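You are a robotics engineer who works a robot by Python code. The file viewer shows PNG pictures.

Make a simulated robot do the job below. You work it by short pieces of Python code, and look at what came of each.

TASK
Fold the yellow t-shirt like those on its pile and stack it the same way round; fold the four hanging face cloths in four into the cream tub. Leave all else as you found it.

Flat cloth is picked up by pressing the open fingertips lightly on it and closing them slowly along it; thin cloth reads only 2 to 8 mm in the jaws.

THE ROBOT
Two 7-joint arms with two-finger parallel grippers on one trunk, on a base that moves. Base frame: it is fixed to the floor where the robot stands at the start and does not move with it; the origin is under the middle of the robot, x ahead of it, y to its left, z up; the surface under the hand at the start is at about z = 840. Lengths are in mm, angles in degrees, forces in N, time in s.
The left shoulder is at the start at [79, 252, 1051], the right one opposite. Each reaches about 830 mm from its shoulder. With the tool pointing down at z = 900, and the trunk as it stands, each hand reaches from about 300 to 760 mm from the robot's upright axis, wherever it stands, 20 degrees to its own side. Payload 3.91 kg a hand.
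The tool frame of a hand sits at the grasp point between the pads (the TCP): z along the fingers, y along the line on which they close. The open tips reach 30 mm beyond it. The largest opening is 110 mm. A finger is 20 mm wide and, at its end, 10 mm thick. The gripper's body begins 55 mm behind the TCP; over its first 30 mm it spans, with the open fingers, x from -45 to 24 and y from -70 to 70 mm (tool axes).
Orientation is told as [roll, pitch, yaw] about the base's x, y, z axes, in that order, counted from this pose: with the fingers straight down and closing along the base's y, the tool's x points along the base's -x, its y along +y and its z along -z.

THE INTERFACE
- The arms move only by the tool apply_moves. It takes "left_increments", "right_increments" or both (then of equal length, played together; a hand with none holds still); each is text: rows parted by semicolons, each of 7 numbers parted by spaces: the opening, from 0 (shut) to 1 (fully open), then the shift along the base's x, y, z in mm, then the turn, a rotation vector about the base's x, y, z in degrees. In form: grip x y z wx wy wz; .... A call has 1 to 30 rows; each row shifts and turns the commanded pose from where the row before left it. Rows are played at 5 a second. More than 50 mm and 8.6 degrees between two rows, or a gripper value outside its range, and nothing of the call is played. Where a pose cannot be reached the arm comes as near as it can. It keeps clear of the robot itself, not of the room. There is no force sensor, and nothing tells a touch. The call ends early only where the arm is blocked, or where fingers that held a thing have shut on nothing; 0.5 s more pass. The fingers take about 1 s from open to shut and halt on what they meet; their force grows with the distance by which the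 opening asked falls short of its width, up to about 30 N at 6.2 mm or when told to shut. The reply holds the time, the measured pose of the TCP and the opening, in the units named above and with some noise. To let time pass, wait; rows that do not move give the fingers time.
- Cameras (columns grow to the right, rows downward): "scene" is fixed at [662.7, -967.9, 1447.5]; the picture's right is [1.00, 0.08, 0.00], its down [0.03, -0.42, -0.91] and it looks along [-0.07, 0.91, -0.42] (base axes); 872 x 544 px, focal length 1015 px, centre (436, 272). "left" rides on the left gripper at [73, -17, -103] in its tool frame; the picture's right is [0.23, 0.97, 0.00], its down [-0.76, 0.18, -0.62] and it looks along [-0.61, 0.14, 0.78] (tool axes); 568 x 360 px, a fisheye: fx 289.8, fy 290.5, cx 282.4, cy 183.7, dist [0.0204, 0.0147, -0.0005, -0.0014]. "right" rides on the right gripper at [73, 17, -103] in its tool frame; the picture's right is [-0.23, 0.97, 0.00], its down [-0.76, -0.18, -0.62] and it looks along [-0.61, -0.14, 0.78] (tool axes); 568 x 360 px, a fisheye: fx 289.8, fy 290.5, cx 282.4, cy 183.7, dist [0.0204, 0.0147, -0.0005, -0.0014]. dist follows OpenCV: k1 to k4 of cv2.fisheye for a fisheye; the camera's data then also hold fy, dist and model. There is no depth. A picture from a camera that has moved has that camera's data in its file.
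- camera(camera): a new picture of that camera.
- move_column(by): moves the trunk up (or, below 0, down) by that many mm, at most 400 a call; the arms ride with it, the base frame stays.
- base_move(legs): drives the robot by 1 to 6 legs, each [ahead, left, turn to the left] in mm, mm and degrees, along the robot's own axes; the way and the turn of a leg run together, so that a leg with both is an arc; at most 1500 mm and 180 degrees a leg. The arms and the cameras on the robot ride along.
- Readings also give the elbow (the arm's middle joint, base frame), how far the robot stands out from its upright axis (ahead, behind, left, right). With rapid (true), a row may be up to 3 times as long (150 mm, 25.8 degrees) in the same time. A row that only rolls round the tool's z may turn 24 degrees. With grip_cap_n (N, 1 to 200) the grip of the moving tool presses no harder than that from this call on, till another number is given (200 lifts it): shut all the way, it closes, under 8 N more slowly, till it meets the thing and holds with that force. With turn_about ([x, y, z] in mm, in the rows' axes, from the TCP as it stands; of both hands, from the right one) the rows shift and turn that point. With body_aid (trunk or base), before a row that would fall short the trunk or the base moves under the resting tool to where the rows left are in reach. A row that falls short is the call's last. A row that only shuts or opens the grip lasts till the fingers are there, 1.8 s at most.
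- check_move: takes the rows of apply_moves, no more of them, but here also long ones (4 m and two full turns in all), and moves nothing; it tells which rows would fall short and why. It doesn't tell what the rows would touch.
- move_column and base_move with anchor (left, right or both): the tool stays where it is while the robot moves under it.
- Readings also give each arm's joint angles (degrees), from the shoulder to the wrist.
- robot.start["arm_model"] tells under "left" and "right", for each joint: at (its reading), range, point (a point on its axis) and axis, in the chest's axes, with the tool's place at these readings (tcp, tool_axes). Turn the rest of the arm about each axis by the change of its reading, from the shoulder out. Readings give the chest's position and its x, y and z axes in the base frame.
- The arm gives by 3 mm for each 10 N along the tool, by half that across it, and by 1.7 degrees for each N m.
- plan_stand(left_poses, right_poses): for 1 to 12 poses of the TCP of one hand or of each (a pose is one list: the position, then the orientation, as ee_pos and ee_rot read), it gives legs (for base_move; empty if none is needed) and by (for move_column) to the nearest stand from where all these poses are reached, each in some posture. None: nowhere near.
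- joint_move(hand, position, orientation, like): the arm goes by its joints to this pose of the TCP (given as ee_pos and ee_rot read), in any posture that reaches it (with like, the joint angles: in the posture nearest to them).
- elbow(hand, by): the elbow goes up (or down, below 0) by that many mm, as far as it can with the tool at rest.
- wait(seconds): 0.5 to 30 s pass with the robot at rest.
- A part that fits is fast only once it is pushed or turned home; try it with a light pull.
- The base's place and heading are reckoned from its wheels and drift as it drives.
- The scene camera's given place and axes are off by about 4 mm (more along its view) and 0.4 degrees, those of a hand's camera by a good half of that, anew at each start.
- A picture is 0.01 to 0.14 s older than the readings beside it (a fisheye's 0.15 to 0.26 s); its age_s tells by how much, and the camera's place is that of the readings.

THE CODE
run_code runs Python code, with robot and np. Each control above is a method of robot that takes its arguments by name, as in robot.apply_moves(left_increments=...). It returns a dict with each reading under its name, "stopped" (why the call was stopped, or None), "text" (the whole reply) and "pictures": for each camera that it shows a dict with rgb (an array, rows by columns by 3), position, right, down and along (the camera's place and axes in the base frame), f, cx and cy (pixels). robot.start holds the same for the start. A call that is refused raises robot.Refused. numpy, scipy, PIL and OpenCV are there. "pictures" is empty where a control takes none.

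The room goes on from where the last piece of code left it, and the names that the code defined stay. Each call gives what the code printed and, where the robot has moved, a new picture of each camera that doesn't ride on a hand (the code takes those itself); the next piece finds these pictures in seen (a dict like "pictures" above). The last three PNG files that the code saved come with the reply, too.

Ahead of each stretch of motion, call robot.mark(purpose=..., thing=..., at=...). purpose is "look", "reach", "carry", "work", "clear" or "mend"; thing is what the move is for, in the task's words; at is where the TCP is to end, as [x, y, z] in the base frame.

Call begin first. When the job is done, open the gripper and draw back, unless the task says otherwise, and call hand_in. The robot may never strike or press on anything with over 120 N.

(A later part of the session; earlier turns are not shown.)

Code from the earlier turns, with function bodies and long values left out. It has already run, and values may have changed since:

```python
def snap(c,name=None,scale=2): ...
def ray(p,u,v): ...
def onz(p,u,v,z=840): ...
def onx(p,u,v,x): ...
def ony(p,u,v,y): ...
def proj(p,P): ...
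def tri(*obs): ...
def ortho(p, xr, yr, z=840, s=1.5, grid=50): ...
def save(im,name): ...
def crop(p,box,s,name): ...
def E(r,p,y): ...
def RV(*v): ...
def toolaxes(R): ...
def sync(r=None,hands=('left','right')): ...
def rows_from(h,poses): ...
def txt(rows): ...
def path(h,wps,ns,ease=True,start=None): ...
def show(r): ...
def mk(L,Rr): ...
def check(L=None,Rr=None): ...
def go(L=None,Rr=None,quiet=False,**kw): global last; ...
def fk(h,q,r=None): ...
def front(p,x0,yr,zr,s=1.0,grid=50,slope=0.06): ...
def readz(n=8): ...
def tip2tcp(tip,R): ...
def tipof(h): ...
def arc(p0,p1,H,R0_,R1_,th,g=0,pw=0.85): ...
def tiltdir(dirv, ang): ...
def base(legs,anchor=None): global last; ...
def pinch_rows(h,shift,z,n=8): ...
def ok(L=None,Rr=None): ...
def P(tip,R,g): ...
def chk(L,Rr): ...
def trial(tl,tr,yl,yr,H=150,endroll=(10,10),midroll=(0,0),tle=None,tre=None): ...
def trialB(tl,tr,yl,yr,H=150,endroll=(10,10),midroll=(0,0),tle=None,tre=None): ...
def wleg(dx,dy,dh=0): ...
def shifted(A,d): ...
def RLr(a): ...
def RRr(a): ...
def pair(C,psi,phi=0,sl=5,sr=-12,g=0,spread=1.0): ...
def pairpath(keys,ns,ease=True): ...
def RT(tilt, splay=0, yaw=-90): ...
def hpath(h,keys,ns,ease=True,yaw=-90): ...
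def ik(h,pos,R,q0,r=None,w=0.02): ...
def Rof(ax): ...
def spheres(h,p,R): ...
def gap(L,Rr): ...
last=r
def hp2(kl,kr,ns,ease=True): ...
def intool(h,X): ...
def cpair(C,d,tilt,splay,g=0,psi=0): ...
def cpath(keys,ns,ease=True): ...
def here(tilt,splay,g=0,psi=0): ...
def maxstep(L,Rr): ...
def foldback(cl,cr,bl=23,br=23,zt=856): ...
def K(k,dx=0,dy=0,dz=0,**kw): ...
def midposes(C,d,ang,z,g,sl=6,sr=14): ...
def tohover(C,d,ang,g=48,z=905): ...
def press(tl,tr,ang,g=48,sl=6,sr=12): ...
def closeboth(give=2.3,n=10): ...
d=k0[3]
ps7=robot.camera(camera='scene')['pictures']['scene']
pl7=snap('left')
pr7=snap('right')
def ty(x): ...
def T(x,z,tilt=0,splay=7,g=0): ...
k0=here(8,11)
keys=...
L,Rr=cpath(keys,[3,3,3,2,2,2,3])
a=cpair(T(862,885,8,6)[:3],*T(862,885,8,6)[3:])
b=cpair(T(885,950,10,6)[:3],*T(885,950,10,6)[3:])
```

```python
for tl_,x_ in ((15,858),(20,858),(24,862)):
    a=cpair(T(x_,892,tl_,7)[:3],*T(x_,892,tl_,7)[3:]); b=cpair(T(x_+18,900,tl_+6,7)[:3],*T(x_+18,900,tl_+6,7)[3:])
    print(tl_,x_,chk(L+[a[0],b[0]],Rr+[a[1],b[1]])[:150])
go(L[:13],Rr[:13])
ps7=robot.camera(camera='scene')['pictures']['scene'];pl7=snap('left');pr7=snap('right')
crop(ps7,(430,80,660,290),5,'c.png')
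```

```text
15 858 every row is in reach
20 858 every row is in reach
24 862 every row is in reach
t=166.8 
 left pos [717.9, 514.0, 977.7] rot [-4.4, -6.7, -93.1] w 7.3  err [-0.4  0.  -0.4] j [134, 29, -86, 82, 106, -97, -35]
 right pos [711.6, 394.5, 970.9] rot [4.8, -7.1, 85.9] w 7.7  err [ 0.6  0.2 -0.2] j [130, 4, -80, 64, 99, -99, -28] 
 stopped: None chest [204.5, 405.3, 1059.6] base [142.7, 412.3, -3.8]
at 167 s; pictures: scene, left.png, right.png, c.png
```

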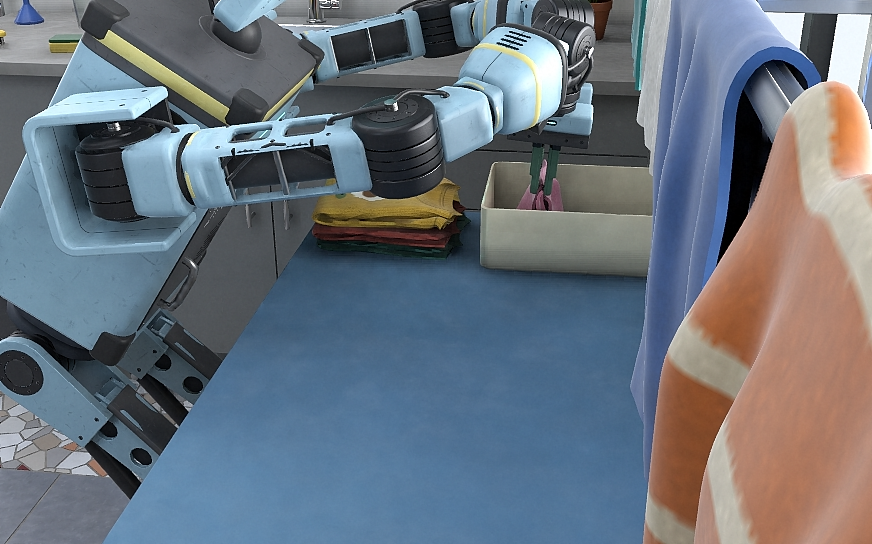

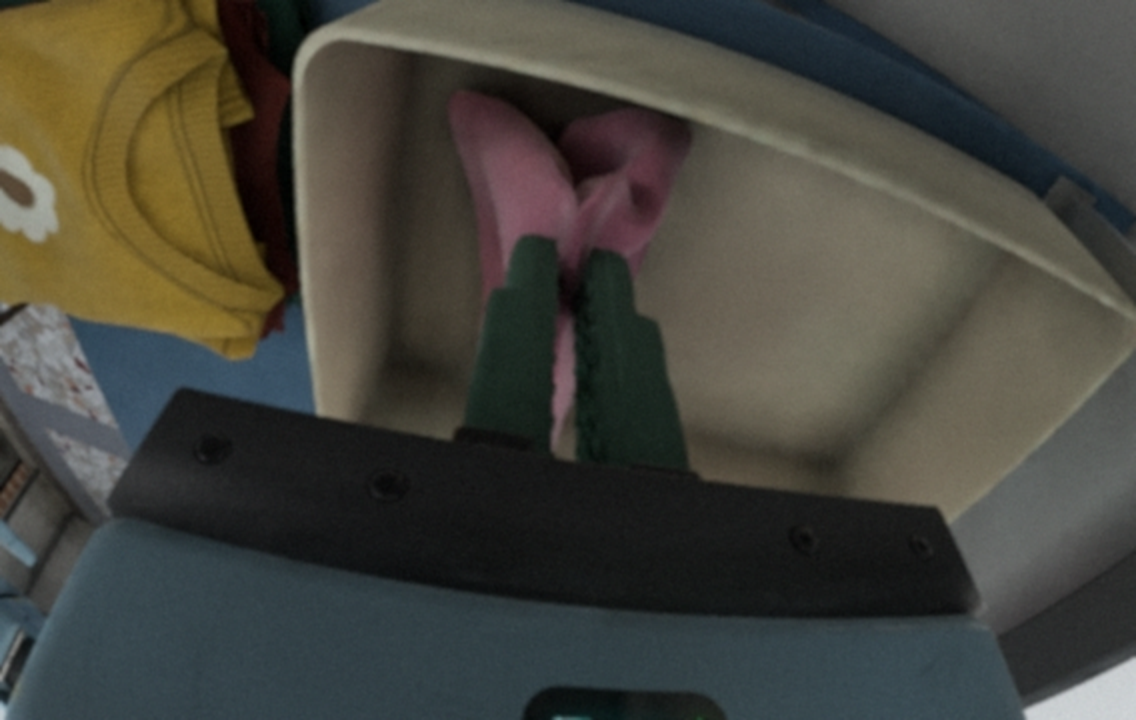

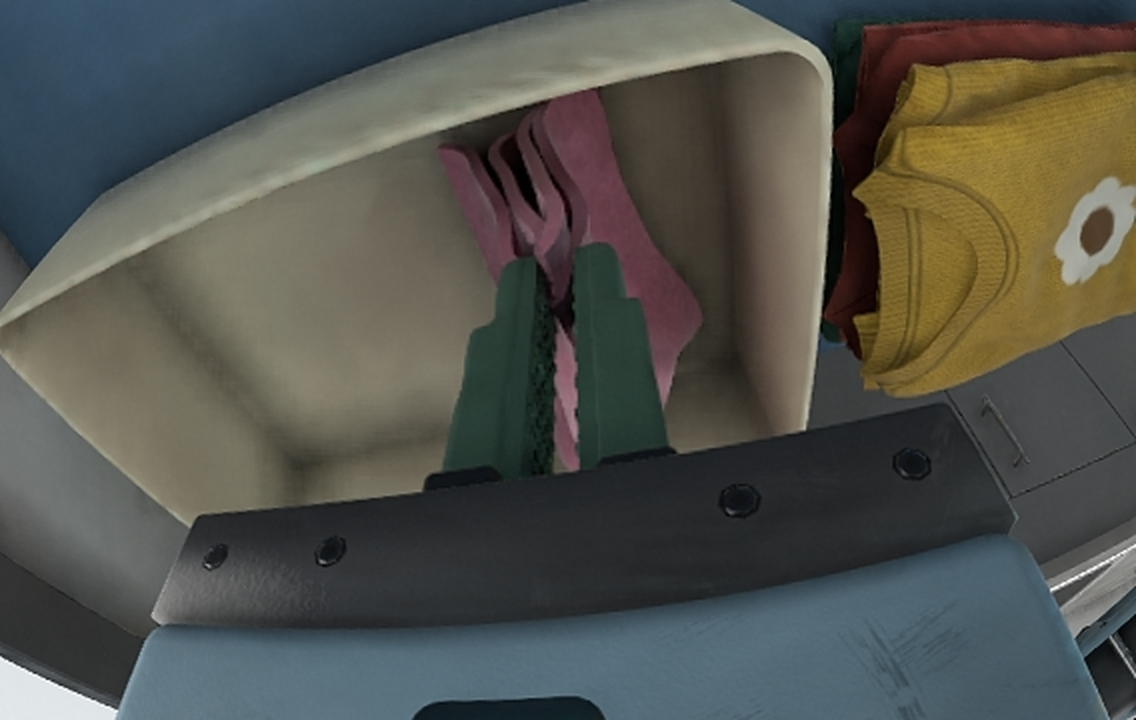

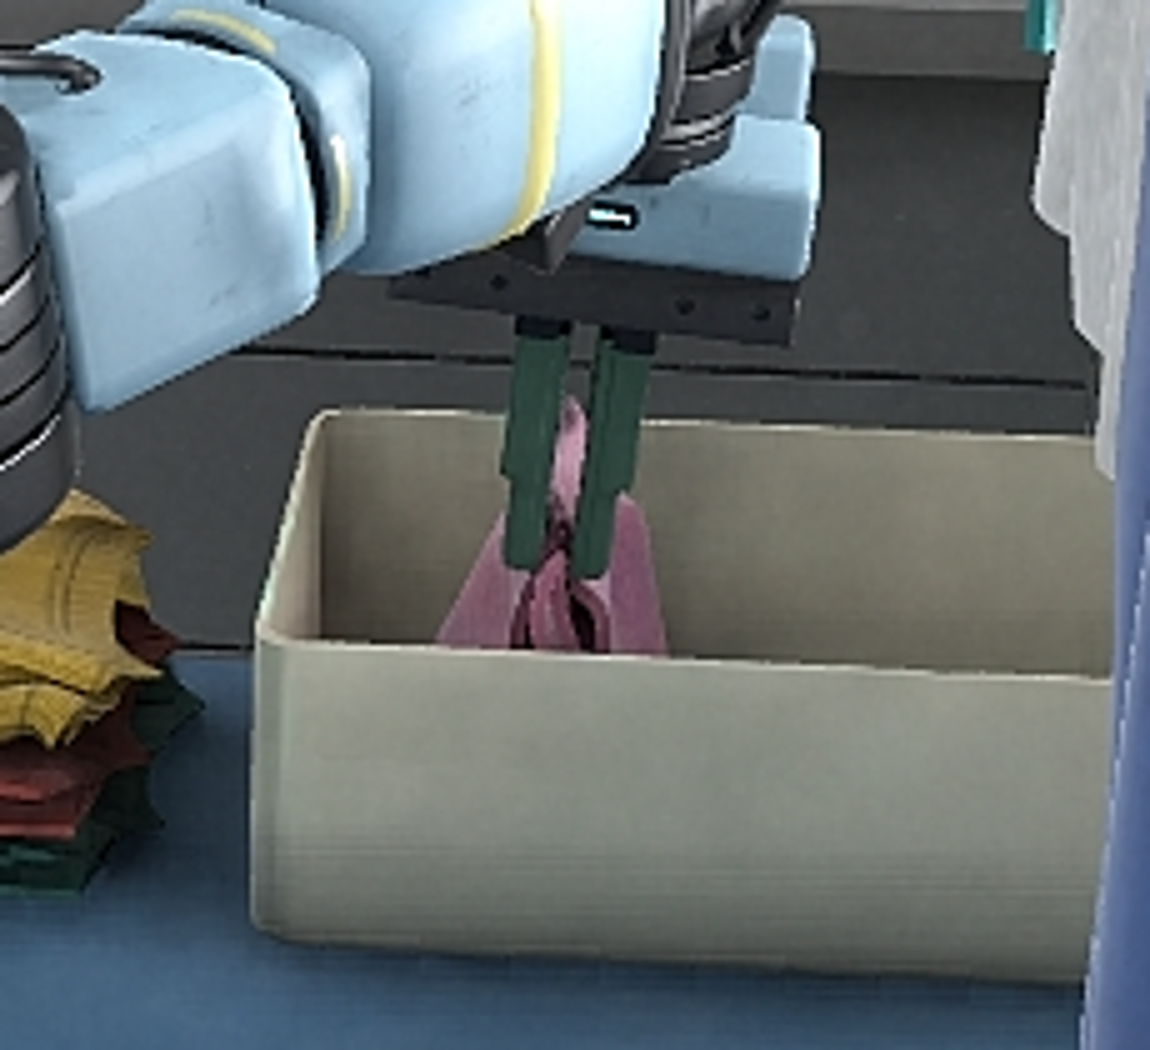

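```python
k0=here(-4.5,7); print(np.round(k0))
keys=[k0,T(750,938,-5,7),T(795,922,0,7)]
L,Rr=cpath(keys,[3,3],ease=False); ok(L,Rr); go(L,Rr)
pl7=snap('left');pr7=snap('right')
```

```text
[712. 454. 945.  56.  -4.   7.   0.   0.]
t=168.8 
 left pos [798.9, 509.1, 955.4] rot [-0.1, -6.7, -93.6] w 7.3  err [ 0.2 -0.1  0.1] j [132, 20, -88, 60, 100, -94, -49]
 right pos [792.0, 389.4, 948.5] rot [0.1, -7.0, 86.7] w 7.7  err [0.7 0.  0.2] j [129, -8, -81, 34, 92, -95, -48] 
 stopped: None chest [204.4, 405.6, 1060.2] base [142.7, 412.3, -3.8]
at 169 s; pictures: scene, left.png, right.png
```

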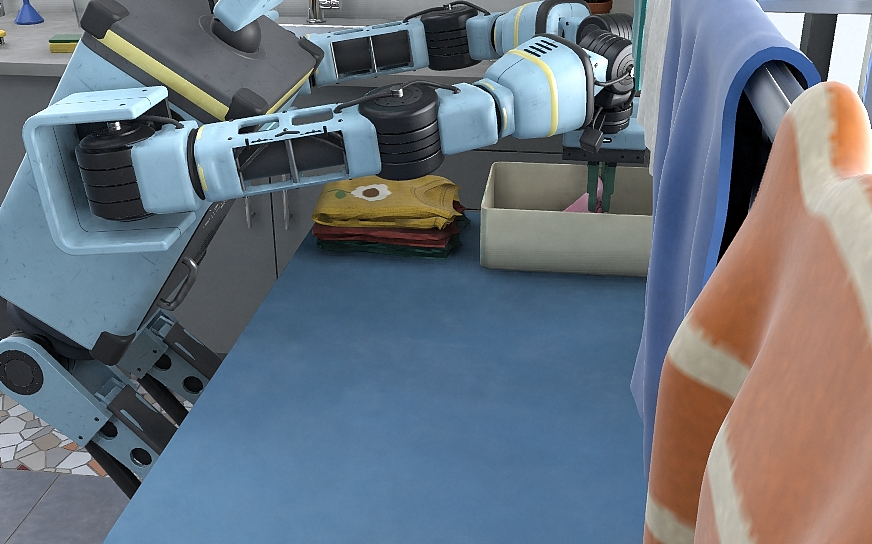

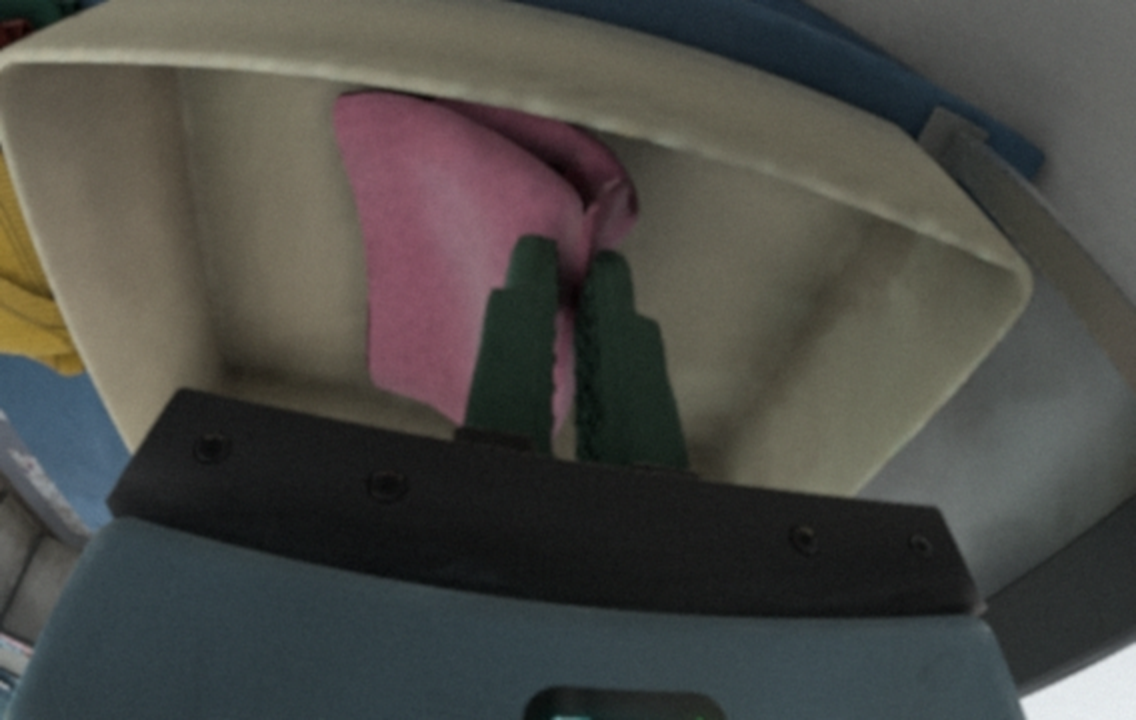

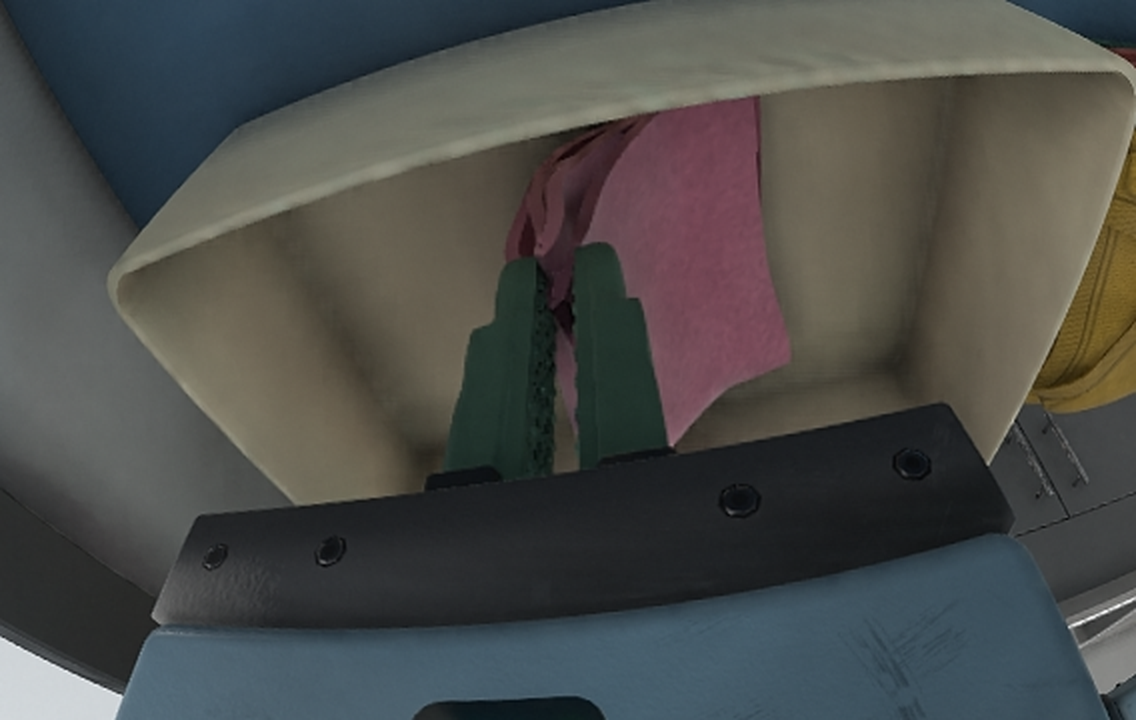

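```python
k0=here(0,7)
keys=[k0,T(835,900,10,7),T(864,884,19,7)]
L,Rr=cpath(keys,[3,3]); ok(L,Rr); go(L,Rr)
pl7=snap('left');pr7=snap('right')
```

```text
t=170.5 
 left pos [857.6, 506.1, 915.8] rot [19.1, -6.5, -95.8] w 6.8  err [-0.4  0.4  0.1] j [127, 22, -90, 64, 85, -75, -48]
 right pos [850.6, 386.4, 908.1] rot [-19.1, -6.6, 88.6] w 7.5  err [-0.1  0.6 -0.6] j [126, -5, -88, 39, 82, -75, -46] 
 stopped: None chest [204.0, 405.5, 1061.9] base [142.7, 412.3, -3.8]
at 170 s; pictures: scene, left.png, right.png
```

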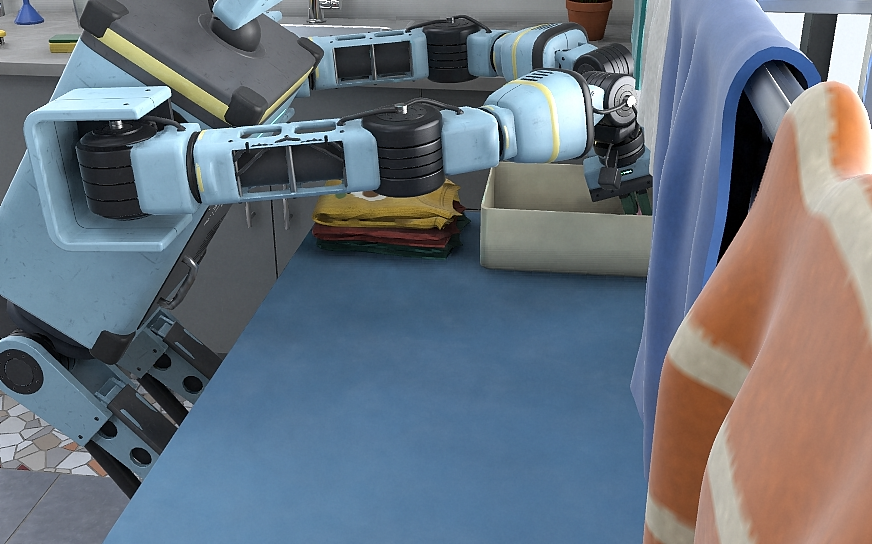

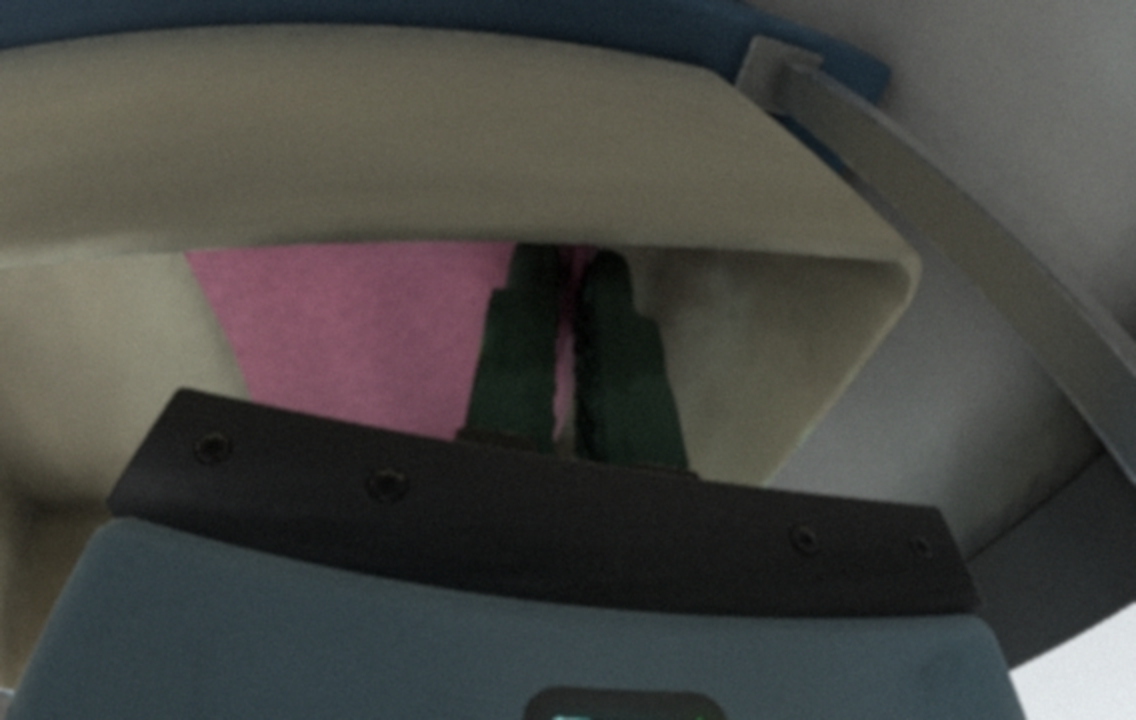

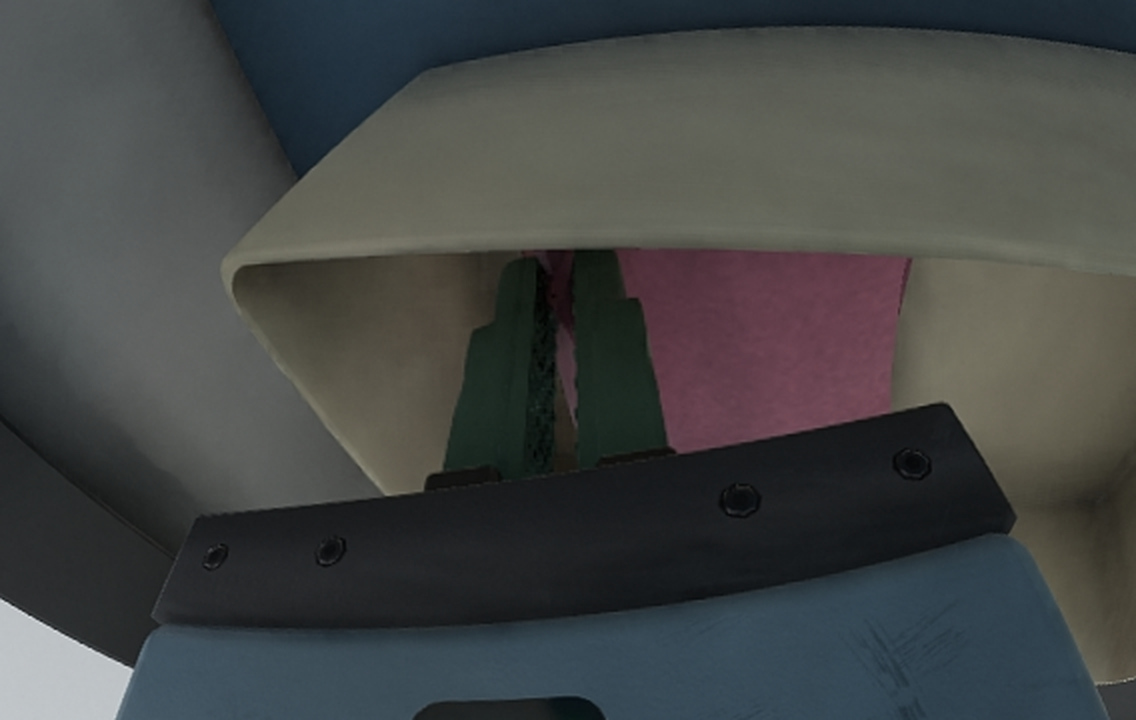

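```python
k0=here(19,7)
keys=[k0,T(874,885,21,7,26),T(874,915,22,7,28),T(835,985,24,9,32)]
L,Rr=cpath(keys,[3,2,4],ease=False); ok(L,Rr)
robot.mark(purpose='clear',thing='pink face cloth (let go in the tub)',at=L[-1][0].tolist())
go(L,Rr)
pl7=snap('left');pr7=snap('right')
```

```text
t=173.1 
 left pos [826.4, 508.8, 1015.9] rot [24.5, -8.0, -97.4] w 32.1  err [-0.3  0.2  0.3] j [136, 28, -87, 75, 87, -79, -43]
 right pos [818.6, 386.5, 1009.0] rot [-24.4, -8.2, 90.0] w 31.7  err [-0.6 -0.2  0.4] j [135, 3, -86, 58, 83, -79, -36] 
 stopped: None chest [204.1, 405.7, 1060.6] base [142.7, 412.3, -3.8]
at 173 s; pictures: scene, left.png, right.png
```

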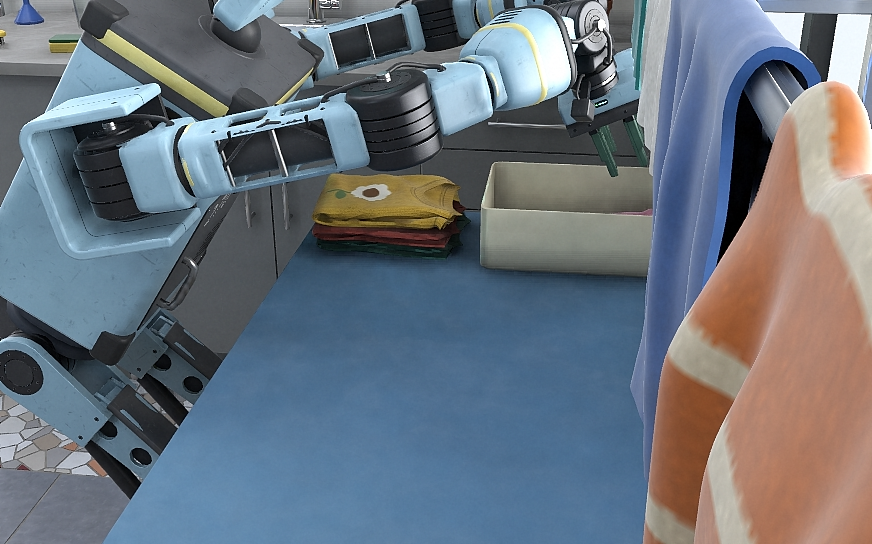

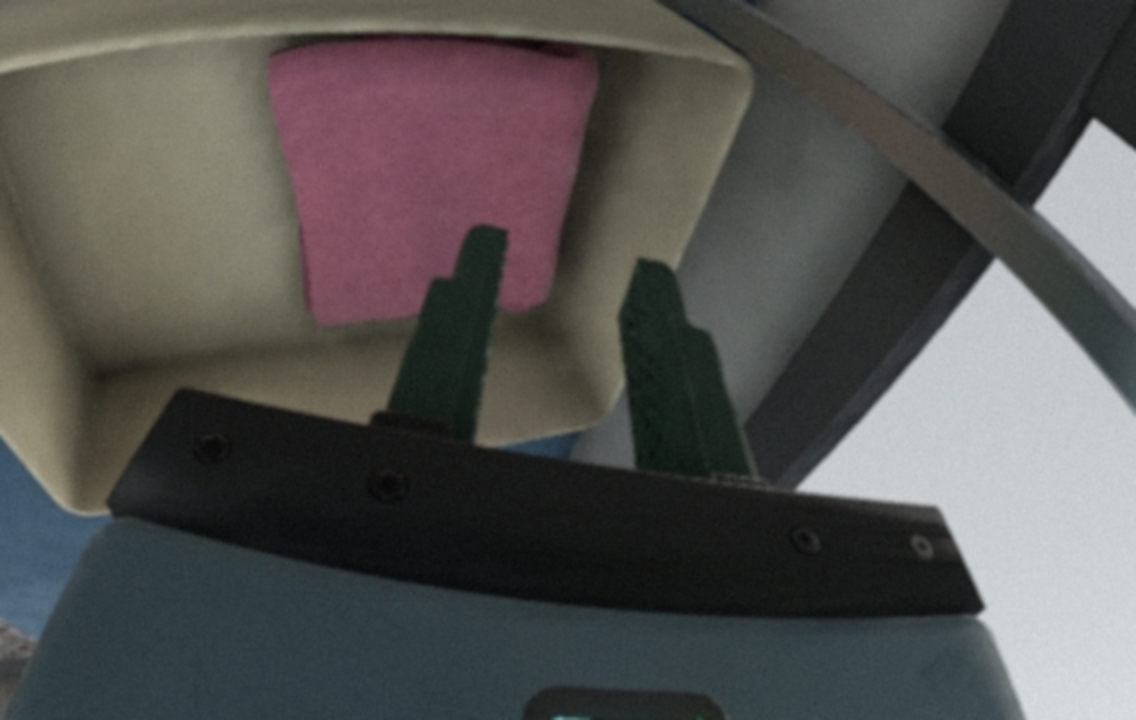

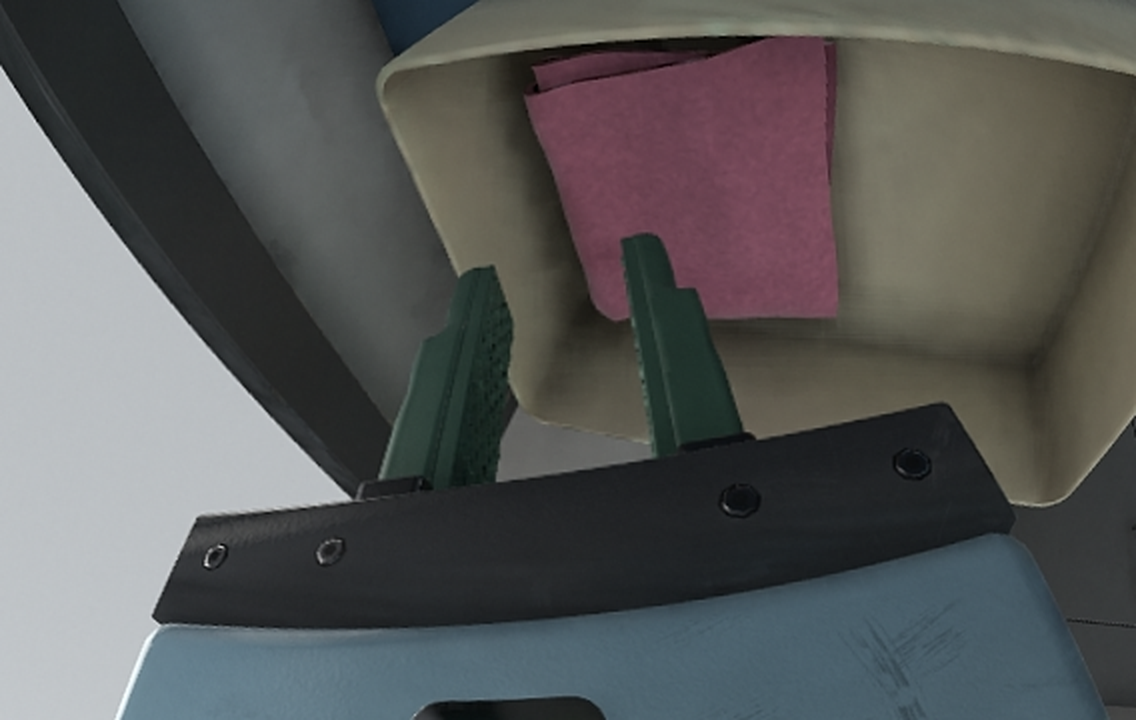

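```python
print('pink corners',tri((pl7,135,30),(pr7,418,158)),tri((pl7,298,33),(pr7,303,158)),tri((pl7,158,161),(pr7,412,18)),tri((pl7,273,150),(pr7,263,48)))
robot.mark(purpose='reach',thing='green face cloth (lower front corners)',at=[780,810,1160])
r=base([wleg(-70,70,0),wleg(0,205,0)])
```

```text
pink corners (array([764.2, 518.6, 854.9]), [1.1, 1.1]) (array([894.2, 516.2, 871. ]), [3.0, 3.0]) (array([767.5, 372.5, 856.2]), [1.3, 1.3]) (array([892.3, 380. , 875.2]), [1.4, 1.4])
t=176.7 
 left pos [757.0, 773.6, 1015.4] rot [24.4, -8.0, -97.4] w 32.1  err [-69.7 265.   -0.2] j [136, 28, -87, 75, 87, -79, -43]
 right pos [749.4, 651.7, 1008.5] rot [-24.4, -8.2, 90.0] w 31.7  err [-69.8 265.   -0.1] j [135, 3, -86, 58, 83, -79, -36] 
 stopped: None chest [134.5, 670.2, 1060.3] base [70.8, 677.6, -3.4]
at 177 s; pictures: scene
```

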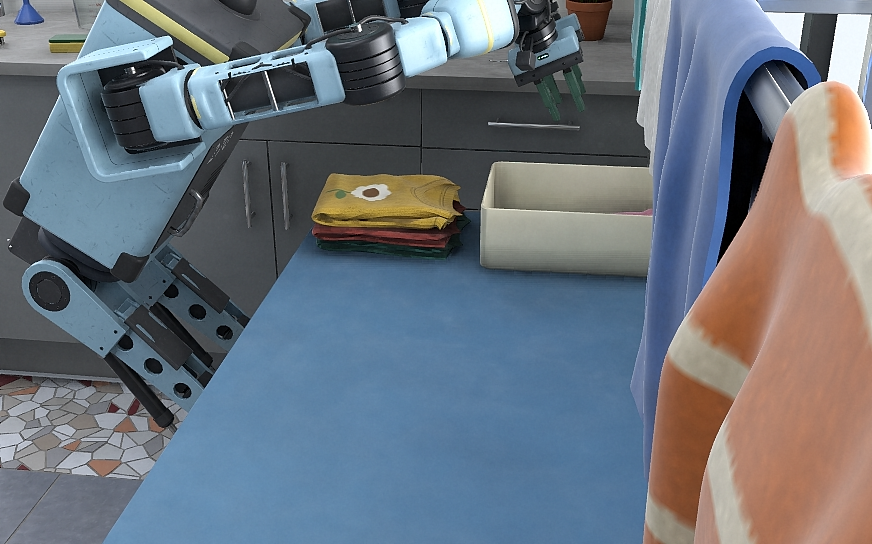

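```python
k0=here(24,9,32)
keys=[k0,[775,712,1075,85,75,10,42,0],[780,712,1178,103,130,10,46,0]]
L,Rr=cpath(keys,[7,8]); print(maxstep(L,Rr)); ok(L,Rr); go(L,Rr)
pl5=snap('left');pr5=snap('right'); print(last['left_elbow'],last['right_elbow'])
```

```text
(np.float64(12.9), np.float64(8.2))
t=180.1 
 left pos [764.0, 821.3, 1162.5] rot [129.6, 6.4, -101.1] w 46.2  err [-0.  -0.1 -0. ] j [114, 43, -79, 100, -53, -51, 22]
 right pos [750.6, 605.2, 1155.5] rot [-129.3, 6.5, 94.4] w 44.7  err [-0.2 -0.2 -0. ] j [132, 18, -104, 89, -39, -72, 23] 
 stopped: None chest [134.6, 670.0, 1060.2] base [70.8, 677.7, -3.4]
[440.9, 1111.0, 1015.0] [450.9, 319.0, 1091.8]
at 180 s; pictures: scene, left.png, right.png
```

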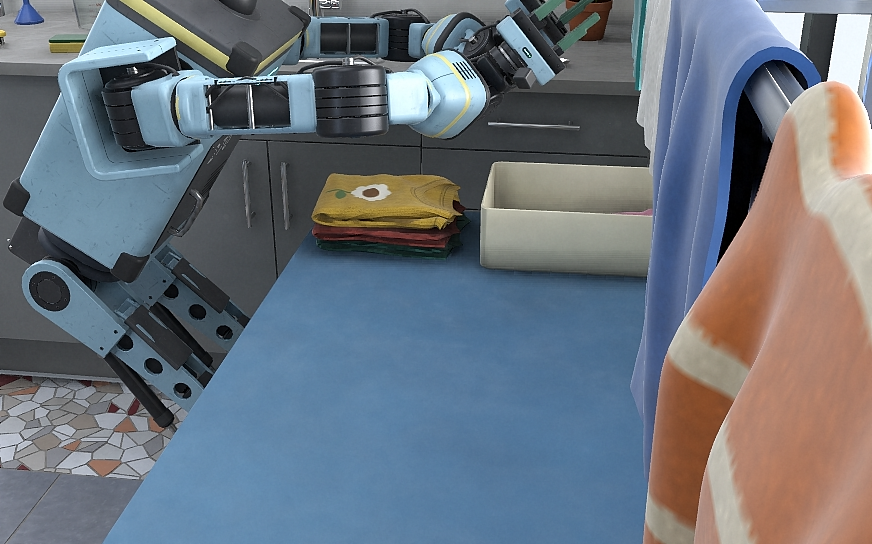

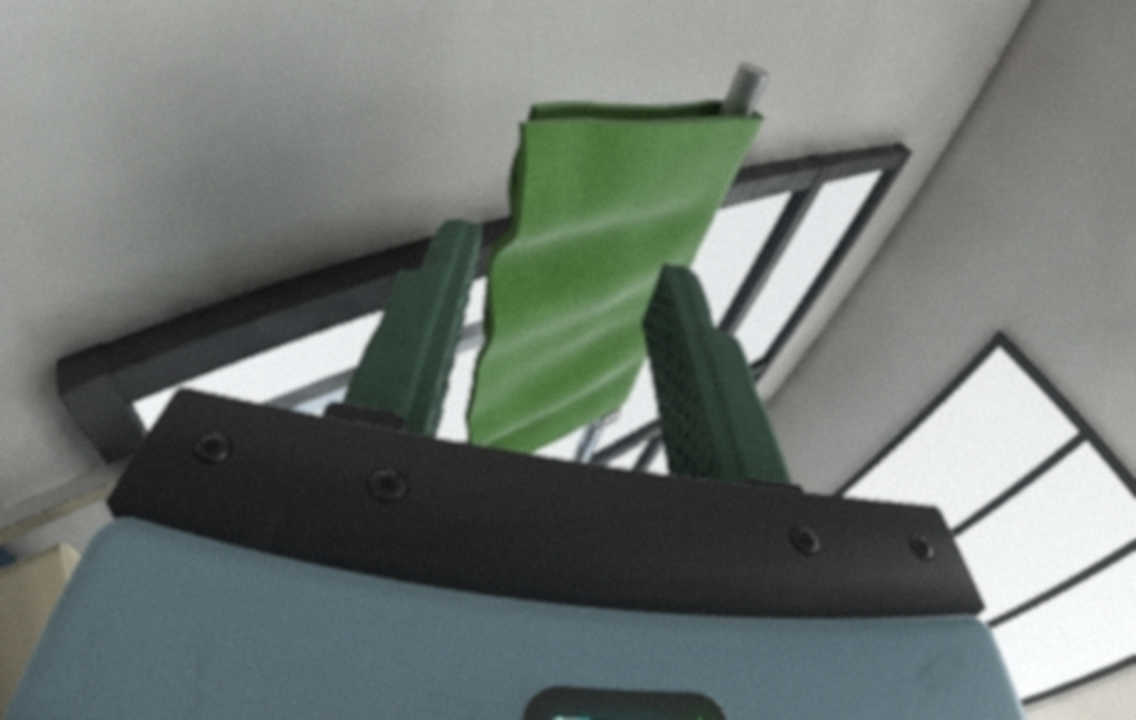

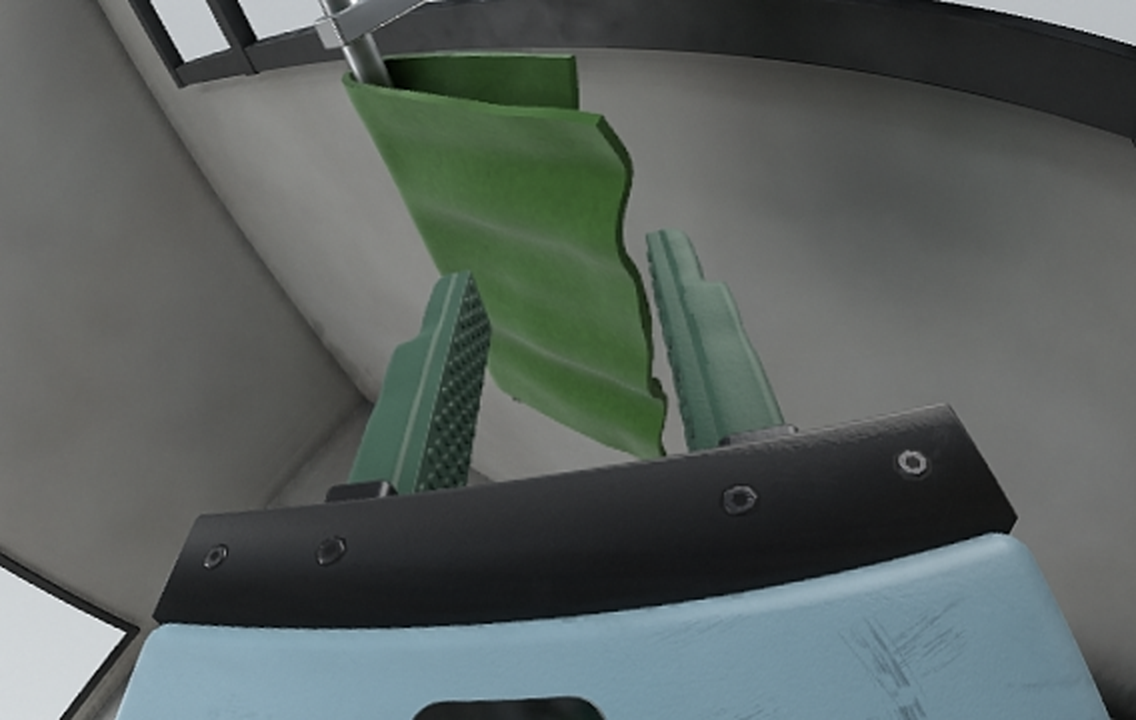

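```python
uL5=(261,62); uR5=(300,57.5)
cl=onz(pl5,*uL5,1202); cr=onz(pr5,*uR5,1194); print(cl,cr)
L,Rr=hp2([(cl[0]-22,cl[1]-14,1201,135,10,46)],[(cr[0]-16,cr[1]+16,1194,135,-10,46)],[4])
ok(L,Rr); go(L,Rr)
pl6=snap('left');pr6=snap('right')
```

```text
[ 841.6  825.1 1202. ] [ 825.3  587.8 1194. ]
t=181.3 
 left pos [799.2, 817.2, 1180.2] rot [134.3, 7.2, -100.6] w 46.2  err [ 0.1 -0.4  0.1] j [115, 38, -78, 87, -63, -48, 30]
 right pos [788.1, 599.8, 1172.6] rot [-134.5, 7.2, 93.8] w 44.7  err [-0.1 -0.1 -0.5] j [132, 14, -106, 76, -45, -68, 32] 
 stopped: None chest [135.0, 670.2, 1059.5] base [70.7, 677.7, -3.4]
at 181 s; pictures: scene, left.png, right.png
```

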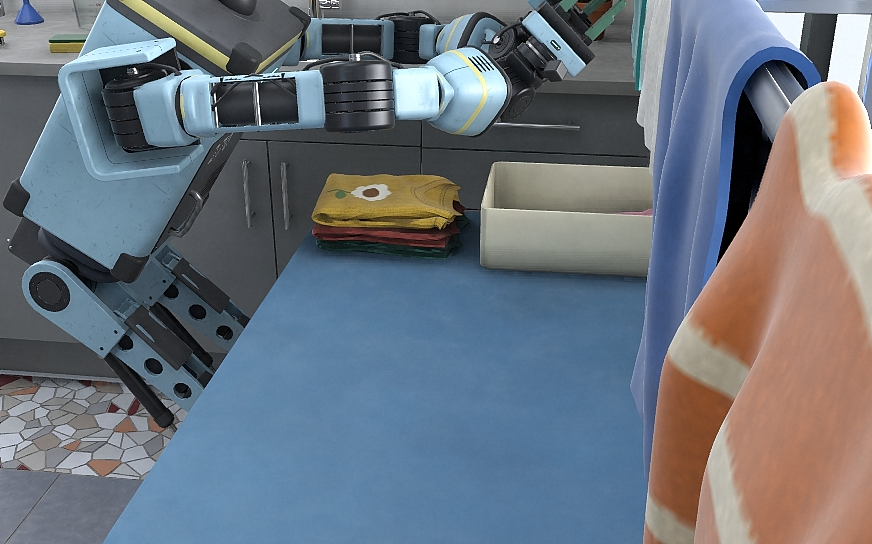

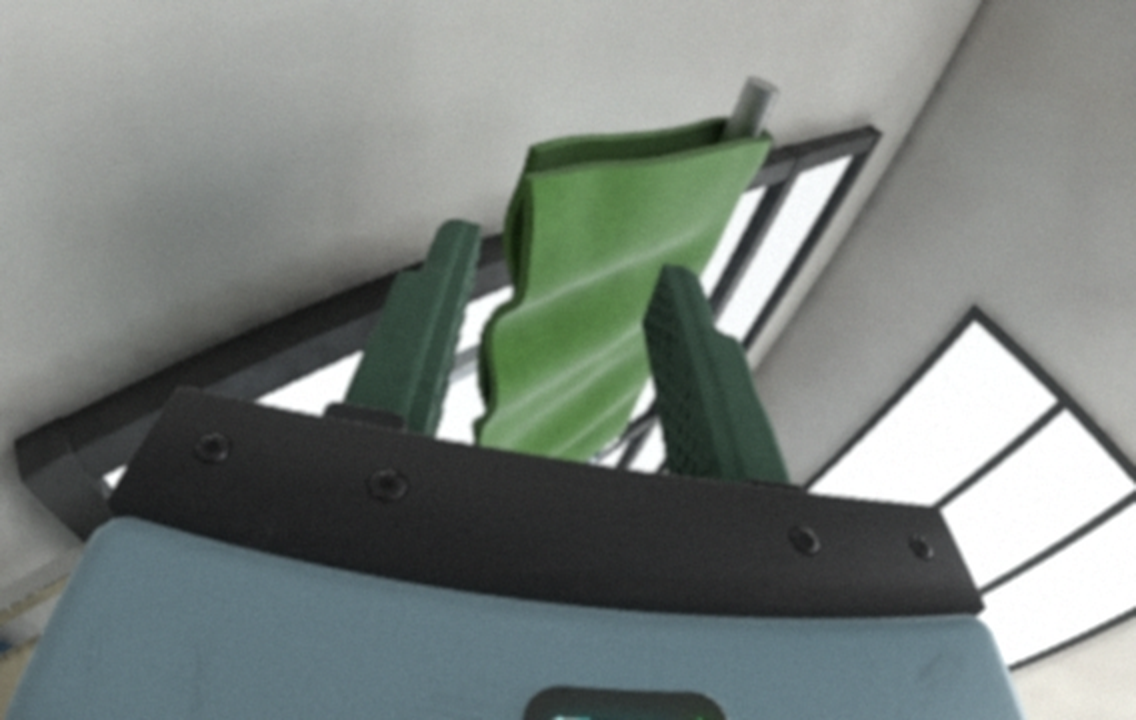

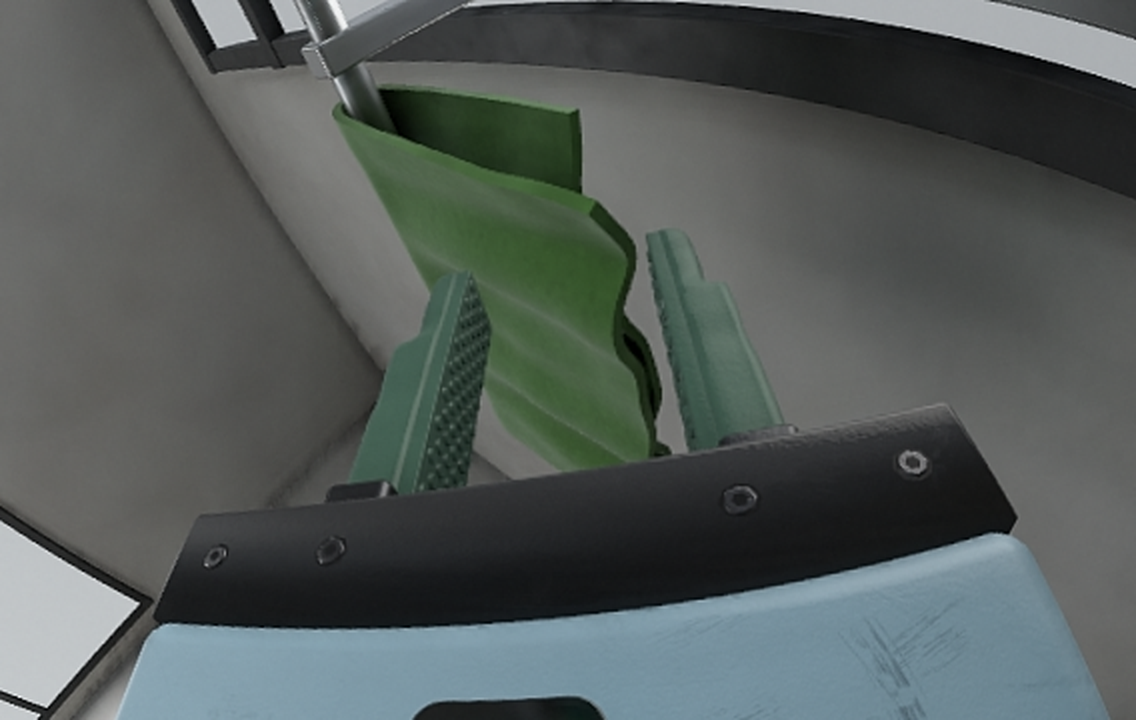

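```python
cl=tri((pl5,*uL5),(pl6,261.5,87.5)); cr=tri((pr5,*uR5),(pr6,297,100)); print(cl,cr)
print('back',tri((pl5,266,53),(pl6,265.5,73)),tri((pr5,287.5,27.5),(pr6,289.5,54.5)))
def cornerpose(h,c,bite=23,inw=12,off=10,tilt=142):
    s=1 if h=='left' else -1
    R=RT(tilt,10*s,-90*s); A=toolaxes(R)
    tcp=np.array(c)-A@np.array([inw,-s*off,30-bite])
    return tcp,R
def slidein(cl,cr,bite=23):
    out=[]
    for h,c in (('left',cl),('right',cr)):
        tcp,R=cornerpose(h,c,bite); print(h,'tip',(tcp+30*toolaxes(R)[:,2]).round(1))
        out.append(path(h,[(tcp,R,46/110)],[4],ease=False))
    ok(*out); return go(*out)
r=slidein(cl[0],cr[0])
pl7=snap('left');pr7=snap('right')
```

```text
(array([ 854.3,  816.4, 1212.7]), [0.0, 0.0]) (array([ 823.2,  587. , 1191.5]), [0.7, 0.7])
back (array([ 868.7,  814.4, 1227.8]), [0.3, 0.3]) (array([ 855.5,  579.2, 1224. ]), [0.7, 0.7])
left tip [ 858.1  800.3 1235.1]
right tip [ 828.9  602.5 1213.9]
t=182.6 
 left pos [839.8, 806.1, 1211.5] rot [141.8, 7.9, -99.7] w 46.2  err [-0.5 -0.5 -0.3] j [119, 28, -80, 68, -77, -49, 46]
 right pos [810.3, 598.3, 1190.4] rot [-141.6, 7.8, 92.9] w 44.7  err [-0.2 -0.1 -0.2] j [131, 9, -106, 62, -54, -67, 41] 
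 stopped: None chest [134.6, 669.9, 1060.4] base [70.7, 677.7, -3.4]
at 183 s; pictures: scene, left.png, right.png
```

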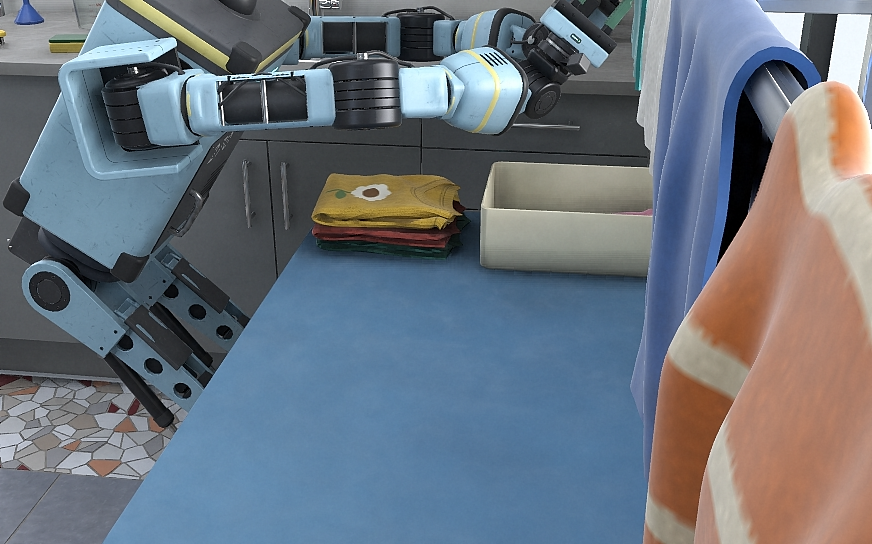

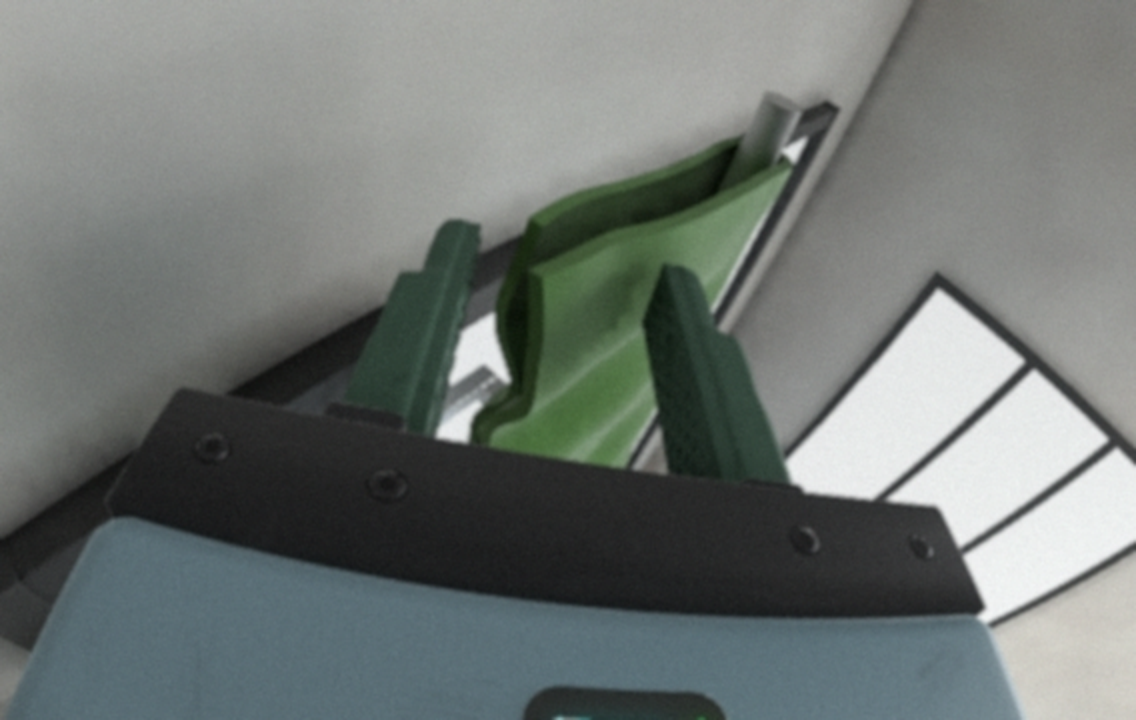

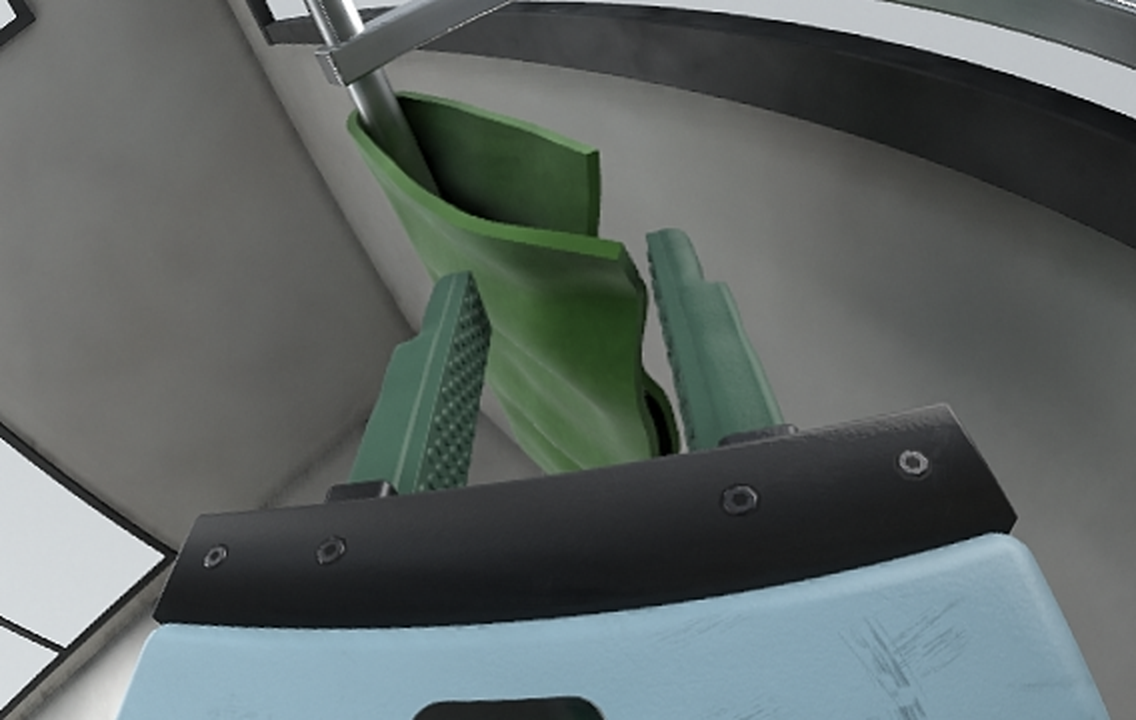

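```python
a=tri((pl6,261.5,87.5),(pl7,265,134)); b=tri((pl6,265.5,73),(pl7,264,109.5))
print('left front',a,intool('left',a[0]),'back',b,intool('left',b[0]))
a=tri((pl5,*uL5),(pl7,265,134)); b=tri((pl5,266,53),(pl7,264,109.5))
print('left front',a,intool('left',a[0]),'back',b,intool('left',b[0]))
b=tri((pr6,289.5,54.5),(pr7,299.5,75.5)); print('right back',b,intool('right',b[0]))
crop(pl7,(220,80,360,220),7,'a.png'); crop(pr7,(210,60,360,200),7,'b.png')
```

```text
left front (array([ 854.7,  815.9, 1212.9]), [0.2, 0.2]) [ 11.6 -10.2   7.5] back (array([ 867.3,  815.5, 1226.1]), [0.5, 0.5]) [ 15.1 -12.   25.3]
left front (array([ 854.6,  816. , 1212.8]), [0.2, 0.2]) [ 11.7 -10.2   7.3] back (array([ 867.9,  814.6, 1226.7]), [0.2, 0.2]) [ 14.4 -12.2  26.3]
right back (array([ 854.1,  579. , 1221.6]), [0.3, 0.3]) [25.5 16.2 48.3]
at 183 s; pictures: a.png, b.png
```

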